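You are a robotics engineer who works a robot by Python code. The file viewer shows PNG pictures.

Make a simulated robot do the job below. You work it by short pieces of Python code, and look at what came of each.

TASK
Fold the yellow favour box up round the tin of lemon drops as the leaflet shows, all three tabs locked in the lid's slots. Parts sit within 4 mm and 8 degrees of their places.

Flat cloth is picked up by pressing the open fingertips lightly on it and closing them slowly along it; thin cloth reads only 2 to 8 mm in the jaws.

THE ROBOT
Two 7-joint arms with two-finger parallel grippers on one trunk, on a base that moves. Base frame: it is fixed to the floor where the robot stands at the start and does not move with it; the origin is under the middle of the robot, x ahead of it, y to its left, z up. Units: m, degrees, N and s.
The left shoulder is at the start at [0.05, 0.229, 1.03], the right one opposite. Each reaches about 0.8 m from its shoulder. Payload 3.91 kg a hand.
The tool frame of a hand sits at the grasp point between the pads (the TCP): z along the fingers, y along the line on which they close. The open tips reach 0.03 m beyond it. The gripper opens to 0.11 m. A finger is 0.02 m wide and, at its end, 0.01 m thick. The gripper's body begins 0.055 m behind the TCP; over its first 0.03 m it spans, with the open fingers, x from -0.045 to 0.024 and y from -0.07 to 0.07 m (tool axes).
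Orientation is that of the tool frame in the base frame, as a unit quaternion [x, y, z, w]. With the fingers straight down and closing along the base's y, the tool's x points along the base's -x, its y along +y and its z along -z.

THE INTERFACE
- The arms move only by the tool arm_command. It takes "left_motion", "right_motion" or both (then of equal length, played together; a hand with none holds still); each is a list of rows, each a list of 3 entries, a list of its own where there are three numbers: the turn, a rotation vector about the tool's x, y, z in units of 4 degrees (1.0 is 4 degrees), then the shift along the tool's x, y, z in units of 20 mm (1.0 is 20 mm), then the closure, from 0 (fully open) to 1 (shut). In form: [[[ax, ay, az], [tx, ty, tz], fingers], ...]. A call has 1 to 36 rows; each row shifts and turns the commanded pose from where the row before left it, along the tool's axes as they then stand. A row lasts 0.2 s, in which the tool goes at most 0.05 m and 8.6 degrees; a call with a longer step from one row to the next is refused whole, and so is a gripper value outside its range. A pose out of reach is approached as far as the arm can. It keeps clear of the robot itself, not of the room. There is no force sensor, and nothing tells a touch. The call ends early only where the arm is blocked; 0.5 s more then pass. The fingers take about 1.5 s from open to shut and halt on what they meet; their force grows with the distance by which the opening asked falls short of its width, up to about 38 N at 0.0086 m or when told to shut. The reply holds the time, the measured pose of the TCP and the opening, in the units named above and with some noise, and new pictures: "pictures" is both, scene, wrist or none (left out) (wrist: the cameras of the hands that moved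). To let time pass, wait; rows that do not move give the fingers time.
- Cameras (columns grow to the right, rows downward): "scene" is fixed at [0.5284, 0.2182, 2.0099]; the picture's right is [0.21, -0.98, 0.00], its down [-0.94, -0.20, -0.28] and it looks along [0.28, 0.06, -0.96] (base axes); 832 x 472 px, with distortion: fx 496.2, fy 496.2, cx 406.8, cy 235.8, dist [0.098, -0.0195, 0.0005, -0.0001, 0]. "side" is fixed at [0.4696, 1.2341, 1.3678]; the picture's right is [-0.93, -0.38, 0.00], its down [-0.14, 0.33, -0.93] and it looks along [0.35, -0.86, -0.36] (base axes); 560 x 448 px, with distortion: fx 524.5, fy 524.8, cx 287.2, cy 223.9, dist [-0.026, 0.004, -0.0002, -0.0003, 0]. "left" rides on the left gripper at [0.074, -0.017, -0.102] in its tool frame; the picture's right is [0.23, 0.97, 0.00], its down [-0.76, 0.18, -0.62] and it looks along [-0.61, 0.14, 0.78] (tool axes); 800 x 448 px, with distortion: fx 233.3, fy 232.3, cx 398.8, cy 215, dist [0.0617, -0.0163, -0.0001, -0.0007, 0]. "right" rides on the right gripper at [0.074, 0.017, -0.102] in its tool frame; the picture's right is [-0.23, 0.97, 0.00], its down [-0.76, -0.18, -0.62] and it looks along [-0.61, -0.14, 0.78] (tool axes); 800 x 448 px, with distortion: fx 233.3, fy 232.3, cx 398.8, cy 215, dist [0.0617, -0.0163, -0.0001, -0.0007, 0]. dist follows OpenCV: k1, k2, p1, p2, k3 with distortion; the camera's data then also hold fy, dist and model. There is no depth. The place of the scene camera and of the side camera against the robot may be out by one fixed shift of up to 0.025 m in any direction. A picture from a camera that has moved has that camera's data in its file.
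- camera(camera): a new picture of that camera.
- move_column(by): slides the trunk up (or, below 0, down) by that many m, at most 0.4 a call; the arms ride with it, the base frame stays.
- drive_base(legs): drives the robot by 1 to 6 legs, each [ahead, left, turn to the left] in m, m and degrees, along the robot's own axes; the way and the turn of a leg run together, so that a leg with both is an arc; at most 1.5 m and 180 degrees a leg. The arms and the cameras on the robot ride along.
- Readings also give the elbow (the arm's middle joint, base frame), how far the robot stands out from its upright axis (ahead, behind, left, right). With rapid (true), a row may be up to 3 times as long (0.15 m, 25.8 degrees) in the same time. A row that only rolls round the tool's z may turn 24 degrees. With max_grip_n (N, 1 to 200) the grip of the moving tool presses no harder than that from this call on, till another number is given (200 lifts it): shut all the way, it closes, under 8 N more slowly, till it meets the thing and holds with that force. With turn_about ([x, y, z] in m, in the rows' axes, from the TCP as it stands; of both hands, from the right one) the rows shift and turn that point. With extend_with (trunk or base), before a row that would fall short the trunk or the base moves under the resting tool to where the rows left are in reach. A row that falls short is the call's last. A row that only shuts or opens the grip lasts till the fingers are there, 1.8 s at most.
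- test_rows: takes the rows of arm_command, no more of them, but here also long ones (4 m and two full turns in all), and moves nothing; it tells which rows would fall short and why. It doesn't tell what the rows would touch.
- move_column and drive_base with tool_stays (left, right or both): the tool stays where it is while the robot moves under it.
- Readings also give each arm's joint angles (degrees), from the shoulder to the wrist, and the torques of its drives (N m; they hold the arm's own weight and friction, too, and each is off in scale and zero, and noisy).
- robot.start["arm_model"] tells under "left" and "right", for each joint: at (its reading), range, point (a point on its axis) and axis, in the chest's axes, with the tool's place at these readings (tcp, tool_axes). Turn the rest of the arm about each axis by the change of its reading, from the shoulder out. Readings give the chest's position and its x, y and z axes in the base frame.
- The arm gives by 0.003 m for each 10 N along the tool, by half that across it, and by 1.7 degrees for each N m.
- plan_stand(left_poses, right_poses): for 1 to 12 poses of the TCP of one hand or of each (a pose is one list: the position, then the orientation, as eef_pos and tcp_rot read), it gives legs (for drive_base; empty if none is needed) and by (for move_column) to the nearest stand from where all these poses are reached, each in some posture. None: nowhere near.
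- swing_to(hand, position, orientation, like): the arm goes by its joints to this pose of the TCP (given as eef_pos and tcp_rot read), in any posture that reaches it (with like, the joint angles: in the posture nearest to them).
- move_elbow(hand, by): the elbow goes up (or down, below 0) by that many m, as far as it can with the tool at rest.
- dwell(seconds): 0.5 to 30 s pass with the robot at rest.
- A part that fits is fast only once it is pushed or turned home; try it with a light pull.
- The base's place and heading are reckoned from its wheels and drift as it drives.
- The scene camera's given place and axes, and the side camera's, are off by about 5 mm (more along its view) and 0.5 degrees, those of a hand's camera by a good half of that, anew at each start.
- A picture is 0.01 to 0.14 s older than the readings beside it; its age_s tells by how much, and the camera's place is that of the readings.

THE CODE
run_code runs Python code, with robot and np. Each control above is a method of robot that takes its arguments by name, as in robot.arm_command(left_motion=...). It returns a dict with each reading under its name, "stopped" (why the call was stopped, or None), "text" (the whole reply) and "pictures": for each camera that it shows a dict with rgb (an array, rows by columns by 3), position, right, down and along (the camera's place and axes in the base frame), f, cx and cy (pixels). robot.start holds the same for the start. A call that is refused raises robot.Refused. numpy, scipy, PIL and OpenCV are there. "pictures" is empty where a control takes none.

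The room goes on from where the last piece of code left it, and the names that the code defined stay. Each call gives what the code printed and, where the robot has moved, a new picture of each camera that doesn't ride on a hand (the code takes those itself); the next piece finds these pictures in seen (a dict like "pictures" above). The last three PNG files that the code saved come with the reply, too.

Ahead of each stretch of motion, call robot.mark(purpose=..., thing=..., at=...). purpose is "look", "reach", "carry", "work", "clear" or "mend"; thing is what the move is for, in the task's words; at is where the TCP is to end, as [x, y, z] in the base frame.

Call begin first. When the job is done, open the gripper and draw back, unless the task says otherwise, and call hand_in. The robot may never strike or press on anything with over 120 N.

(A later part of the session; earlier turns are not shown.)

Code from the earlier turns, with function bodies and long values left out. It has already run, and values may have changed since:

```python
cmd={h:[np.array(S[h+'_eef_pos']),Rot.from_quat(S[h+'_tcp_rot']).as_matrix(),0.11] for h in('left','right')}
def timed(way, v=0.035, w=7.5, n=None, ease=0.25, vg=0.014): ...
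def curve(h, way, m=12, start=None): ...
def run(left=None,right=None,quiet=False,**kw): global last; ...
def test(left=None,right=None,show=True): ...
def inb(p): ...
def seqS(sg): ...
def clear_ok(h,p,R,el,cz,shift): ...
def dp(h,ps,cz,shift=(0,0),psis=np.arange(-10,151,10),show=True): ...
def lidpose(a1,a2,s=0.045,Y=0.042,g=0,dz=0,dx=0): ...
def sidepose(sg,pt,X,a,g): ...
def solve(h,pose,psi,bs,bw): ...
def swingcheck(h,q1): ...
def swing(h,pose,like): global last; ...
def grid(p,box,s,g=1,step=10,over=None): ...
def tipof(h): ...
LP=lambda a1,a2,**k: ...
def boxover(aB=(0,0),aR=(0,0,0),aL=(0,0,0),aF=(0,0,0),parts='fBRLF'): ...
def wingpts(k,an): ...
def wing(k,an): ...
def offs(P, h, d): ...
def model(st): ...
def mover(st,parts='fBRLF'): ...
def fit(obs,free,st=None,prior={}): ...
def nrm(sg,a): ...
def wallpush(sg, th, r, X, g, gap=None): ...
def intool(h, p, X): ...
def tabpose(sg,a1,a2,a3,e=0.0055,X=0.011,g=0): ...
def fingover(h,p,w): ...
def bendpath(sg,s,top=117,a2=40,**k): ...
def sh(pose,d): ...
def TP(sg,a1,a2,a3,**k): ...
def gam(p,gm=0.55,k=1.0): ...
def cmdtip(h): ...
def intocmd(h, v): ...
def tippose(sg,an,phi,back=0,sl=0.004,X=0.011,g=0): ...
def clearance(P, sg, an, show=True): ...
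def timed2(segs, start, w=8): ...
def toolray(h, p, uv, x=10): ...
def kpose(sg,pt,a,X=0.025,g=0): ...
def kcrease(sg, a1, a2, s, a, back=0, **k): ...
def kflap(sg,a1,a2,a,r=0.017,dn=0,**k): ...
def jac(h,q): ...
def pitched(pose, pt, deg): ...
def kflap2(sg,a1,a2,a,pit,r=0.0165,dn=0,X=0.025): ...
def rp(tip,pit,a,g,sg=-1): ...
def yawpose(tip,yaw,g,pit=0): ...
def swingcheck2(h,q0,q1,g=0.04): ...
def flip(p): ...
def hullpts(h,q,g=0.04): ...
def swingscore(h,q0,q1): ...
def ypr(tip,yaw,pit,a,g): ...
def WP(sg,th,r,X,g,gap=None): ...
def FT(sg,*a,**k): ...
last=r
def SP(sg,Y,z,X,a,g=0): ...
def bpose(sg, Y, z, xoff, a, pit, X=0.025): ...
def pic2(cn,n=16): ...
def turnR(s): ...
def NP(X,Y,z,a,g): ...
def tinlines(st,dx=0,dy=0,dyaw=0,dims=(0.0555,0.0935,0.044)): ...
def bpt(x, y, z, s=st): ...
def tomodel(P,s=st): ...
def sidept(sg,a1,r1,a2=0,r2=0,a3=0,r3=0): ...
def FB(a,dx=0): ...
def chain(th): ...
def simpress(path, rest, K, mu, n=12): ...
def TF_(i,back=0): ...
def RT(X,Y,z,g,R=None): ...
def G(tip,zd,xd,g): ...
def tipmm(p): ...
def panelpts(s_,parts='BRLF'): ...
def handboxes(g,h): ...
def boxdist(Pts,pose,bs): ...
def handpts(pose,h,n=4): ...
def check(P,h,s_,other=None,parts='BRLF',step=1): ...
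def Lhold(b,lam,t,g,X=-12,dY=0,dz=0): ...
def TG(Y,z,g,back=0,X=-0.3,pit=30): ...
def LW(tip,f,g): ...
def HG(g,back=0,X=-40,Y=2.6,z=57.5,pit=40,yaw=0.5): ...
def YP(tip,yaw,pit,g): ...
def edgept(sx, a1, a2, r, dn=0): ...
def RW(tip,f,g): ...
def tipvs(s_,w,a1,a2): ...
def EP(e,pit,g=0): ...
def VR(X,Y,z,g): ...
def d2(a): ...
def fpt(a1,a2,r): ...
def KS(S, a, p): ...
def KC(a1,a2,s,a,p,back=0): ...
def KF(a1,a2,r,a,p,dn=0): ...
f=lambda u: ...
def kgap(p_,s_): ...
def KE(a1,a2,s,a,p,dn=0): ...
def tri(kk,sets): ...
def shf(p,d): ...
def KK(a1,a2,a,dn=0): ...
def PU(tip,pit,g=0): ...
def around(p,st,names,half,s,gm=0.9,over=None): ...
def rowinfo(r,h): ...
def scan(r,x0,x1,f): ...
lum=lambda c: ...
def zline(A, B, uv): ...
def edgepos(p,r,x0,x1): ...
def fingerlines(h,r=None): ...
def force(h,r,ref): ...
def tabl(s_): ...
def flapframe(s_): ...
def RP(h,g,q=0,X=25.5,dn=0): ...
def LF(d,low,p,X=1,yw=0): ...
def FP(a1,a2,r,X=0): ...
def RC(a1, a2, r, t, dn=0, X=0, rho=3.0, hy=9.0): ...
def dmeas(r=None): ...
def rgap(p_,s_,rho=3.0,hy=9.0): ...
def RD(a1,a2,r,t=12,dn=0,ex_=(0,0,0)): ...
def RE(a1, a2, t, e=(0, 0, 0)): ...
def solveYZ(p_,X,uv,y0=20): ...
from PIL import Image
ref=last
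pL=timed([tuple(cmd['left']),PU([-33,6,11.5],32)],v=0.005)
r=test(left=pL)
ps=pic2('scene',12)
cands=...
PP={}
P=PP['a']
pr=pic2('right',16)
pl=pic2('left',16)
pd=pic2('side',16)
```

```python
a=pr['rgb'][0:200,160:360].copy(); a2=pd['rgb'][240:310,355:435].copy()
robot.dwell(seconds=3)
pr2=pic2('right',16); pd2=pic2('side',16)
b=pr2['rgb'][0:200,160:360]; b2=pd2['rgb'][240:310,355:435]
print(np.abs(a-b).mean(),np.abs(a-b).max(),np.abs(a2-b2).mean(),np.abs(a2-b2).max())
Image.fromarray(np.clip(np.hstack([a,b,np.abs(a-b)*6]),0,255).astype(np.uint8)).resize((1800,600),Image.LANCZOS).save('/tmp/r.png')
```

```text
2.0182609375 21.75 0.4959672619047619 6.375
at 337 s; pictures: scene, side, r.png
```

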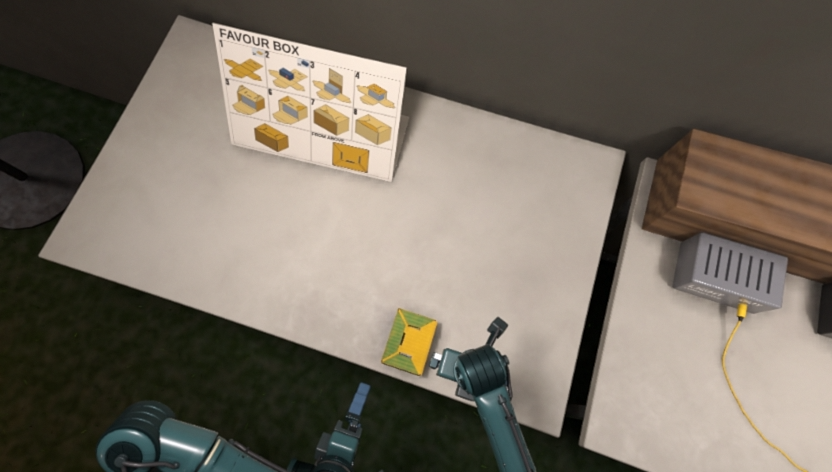

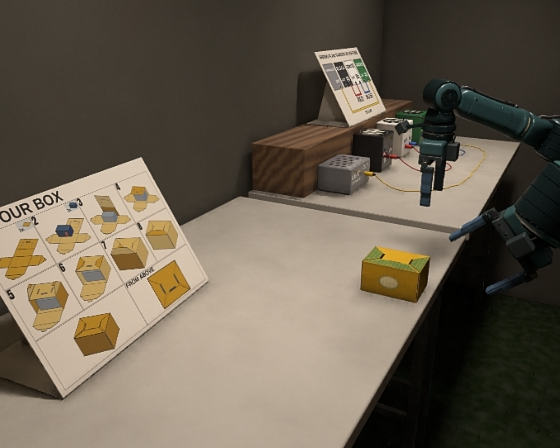

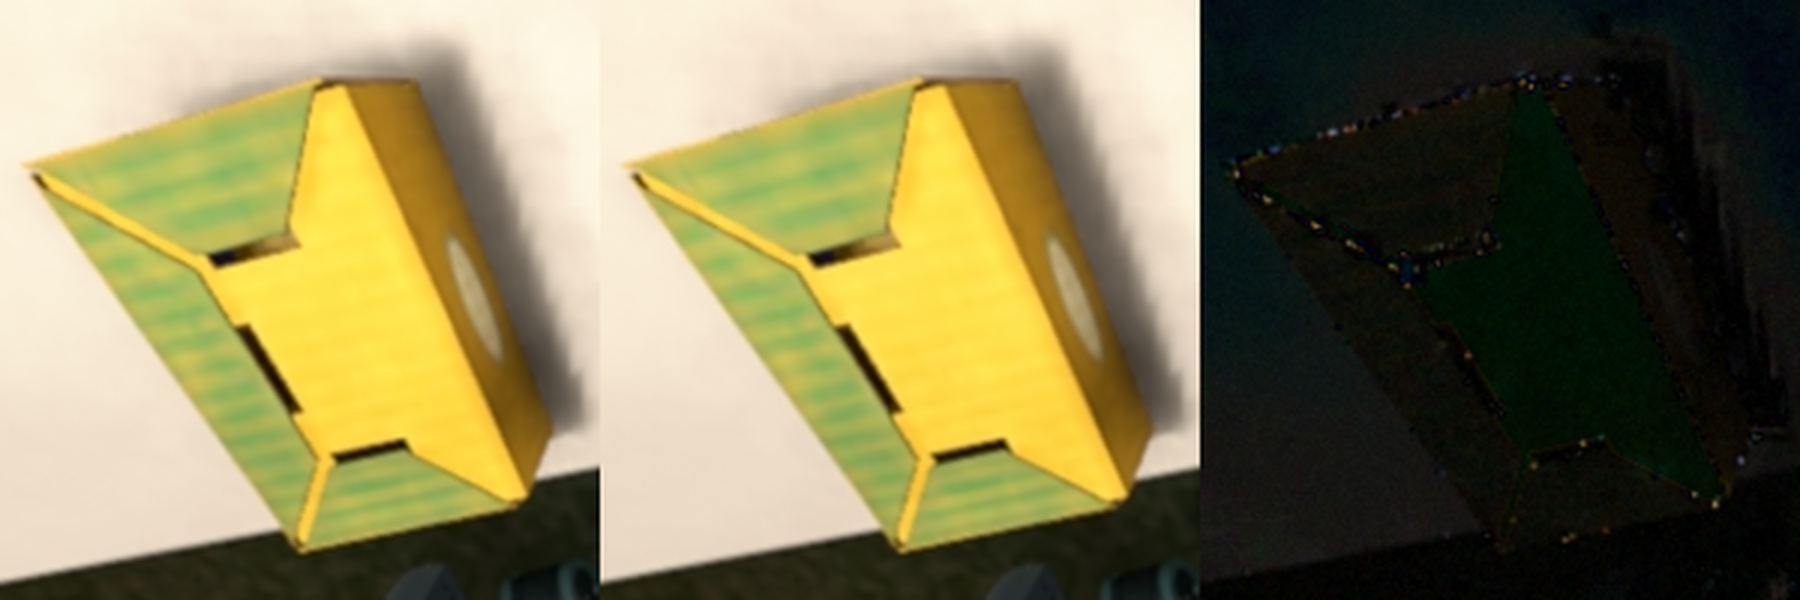

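Request:
hand_in()

```text
Handed in.
```

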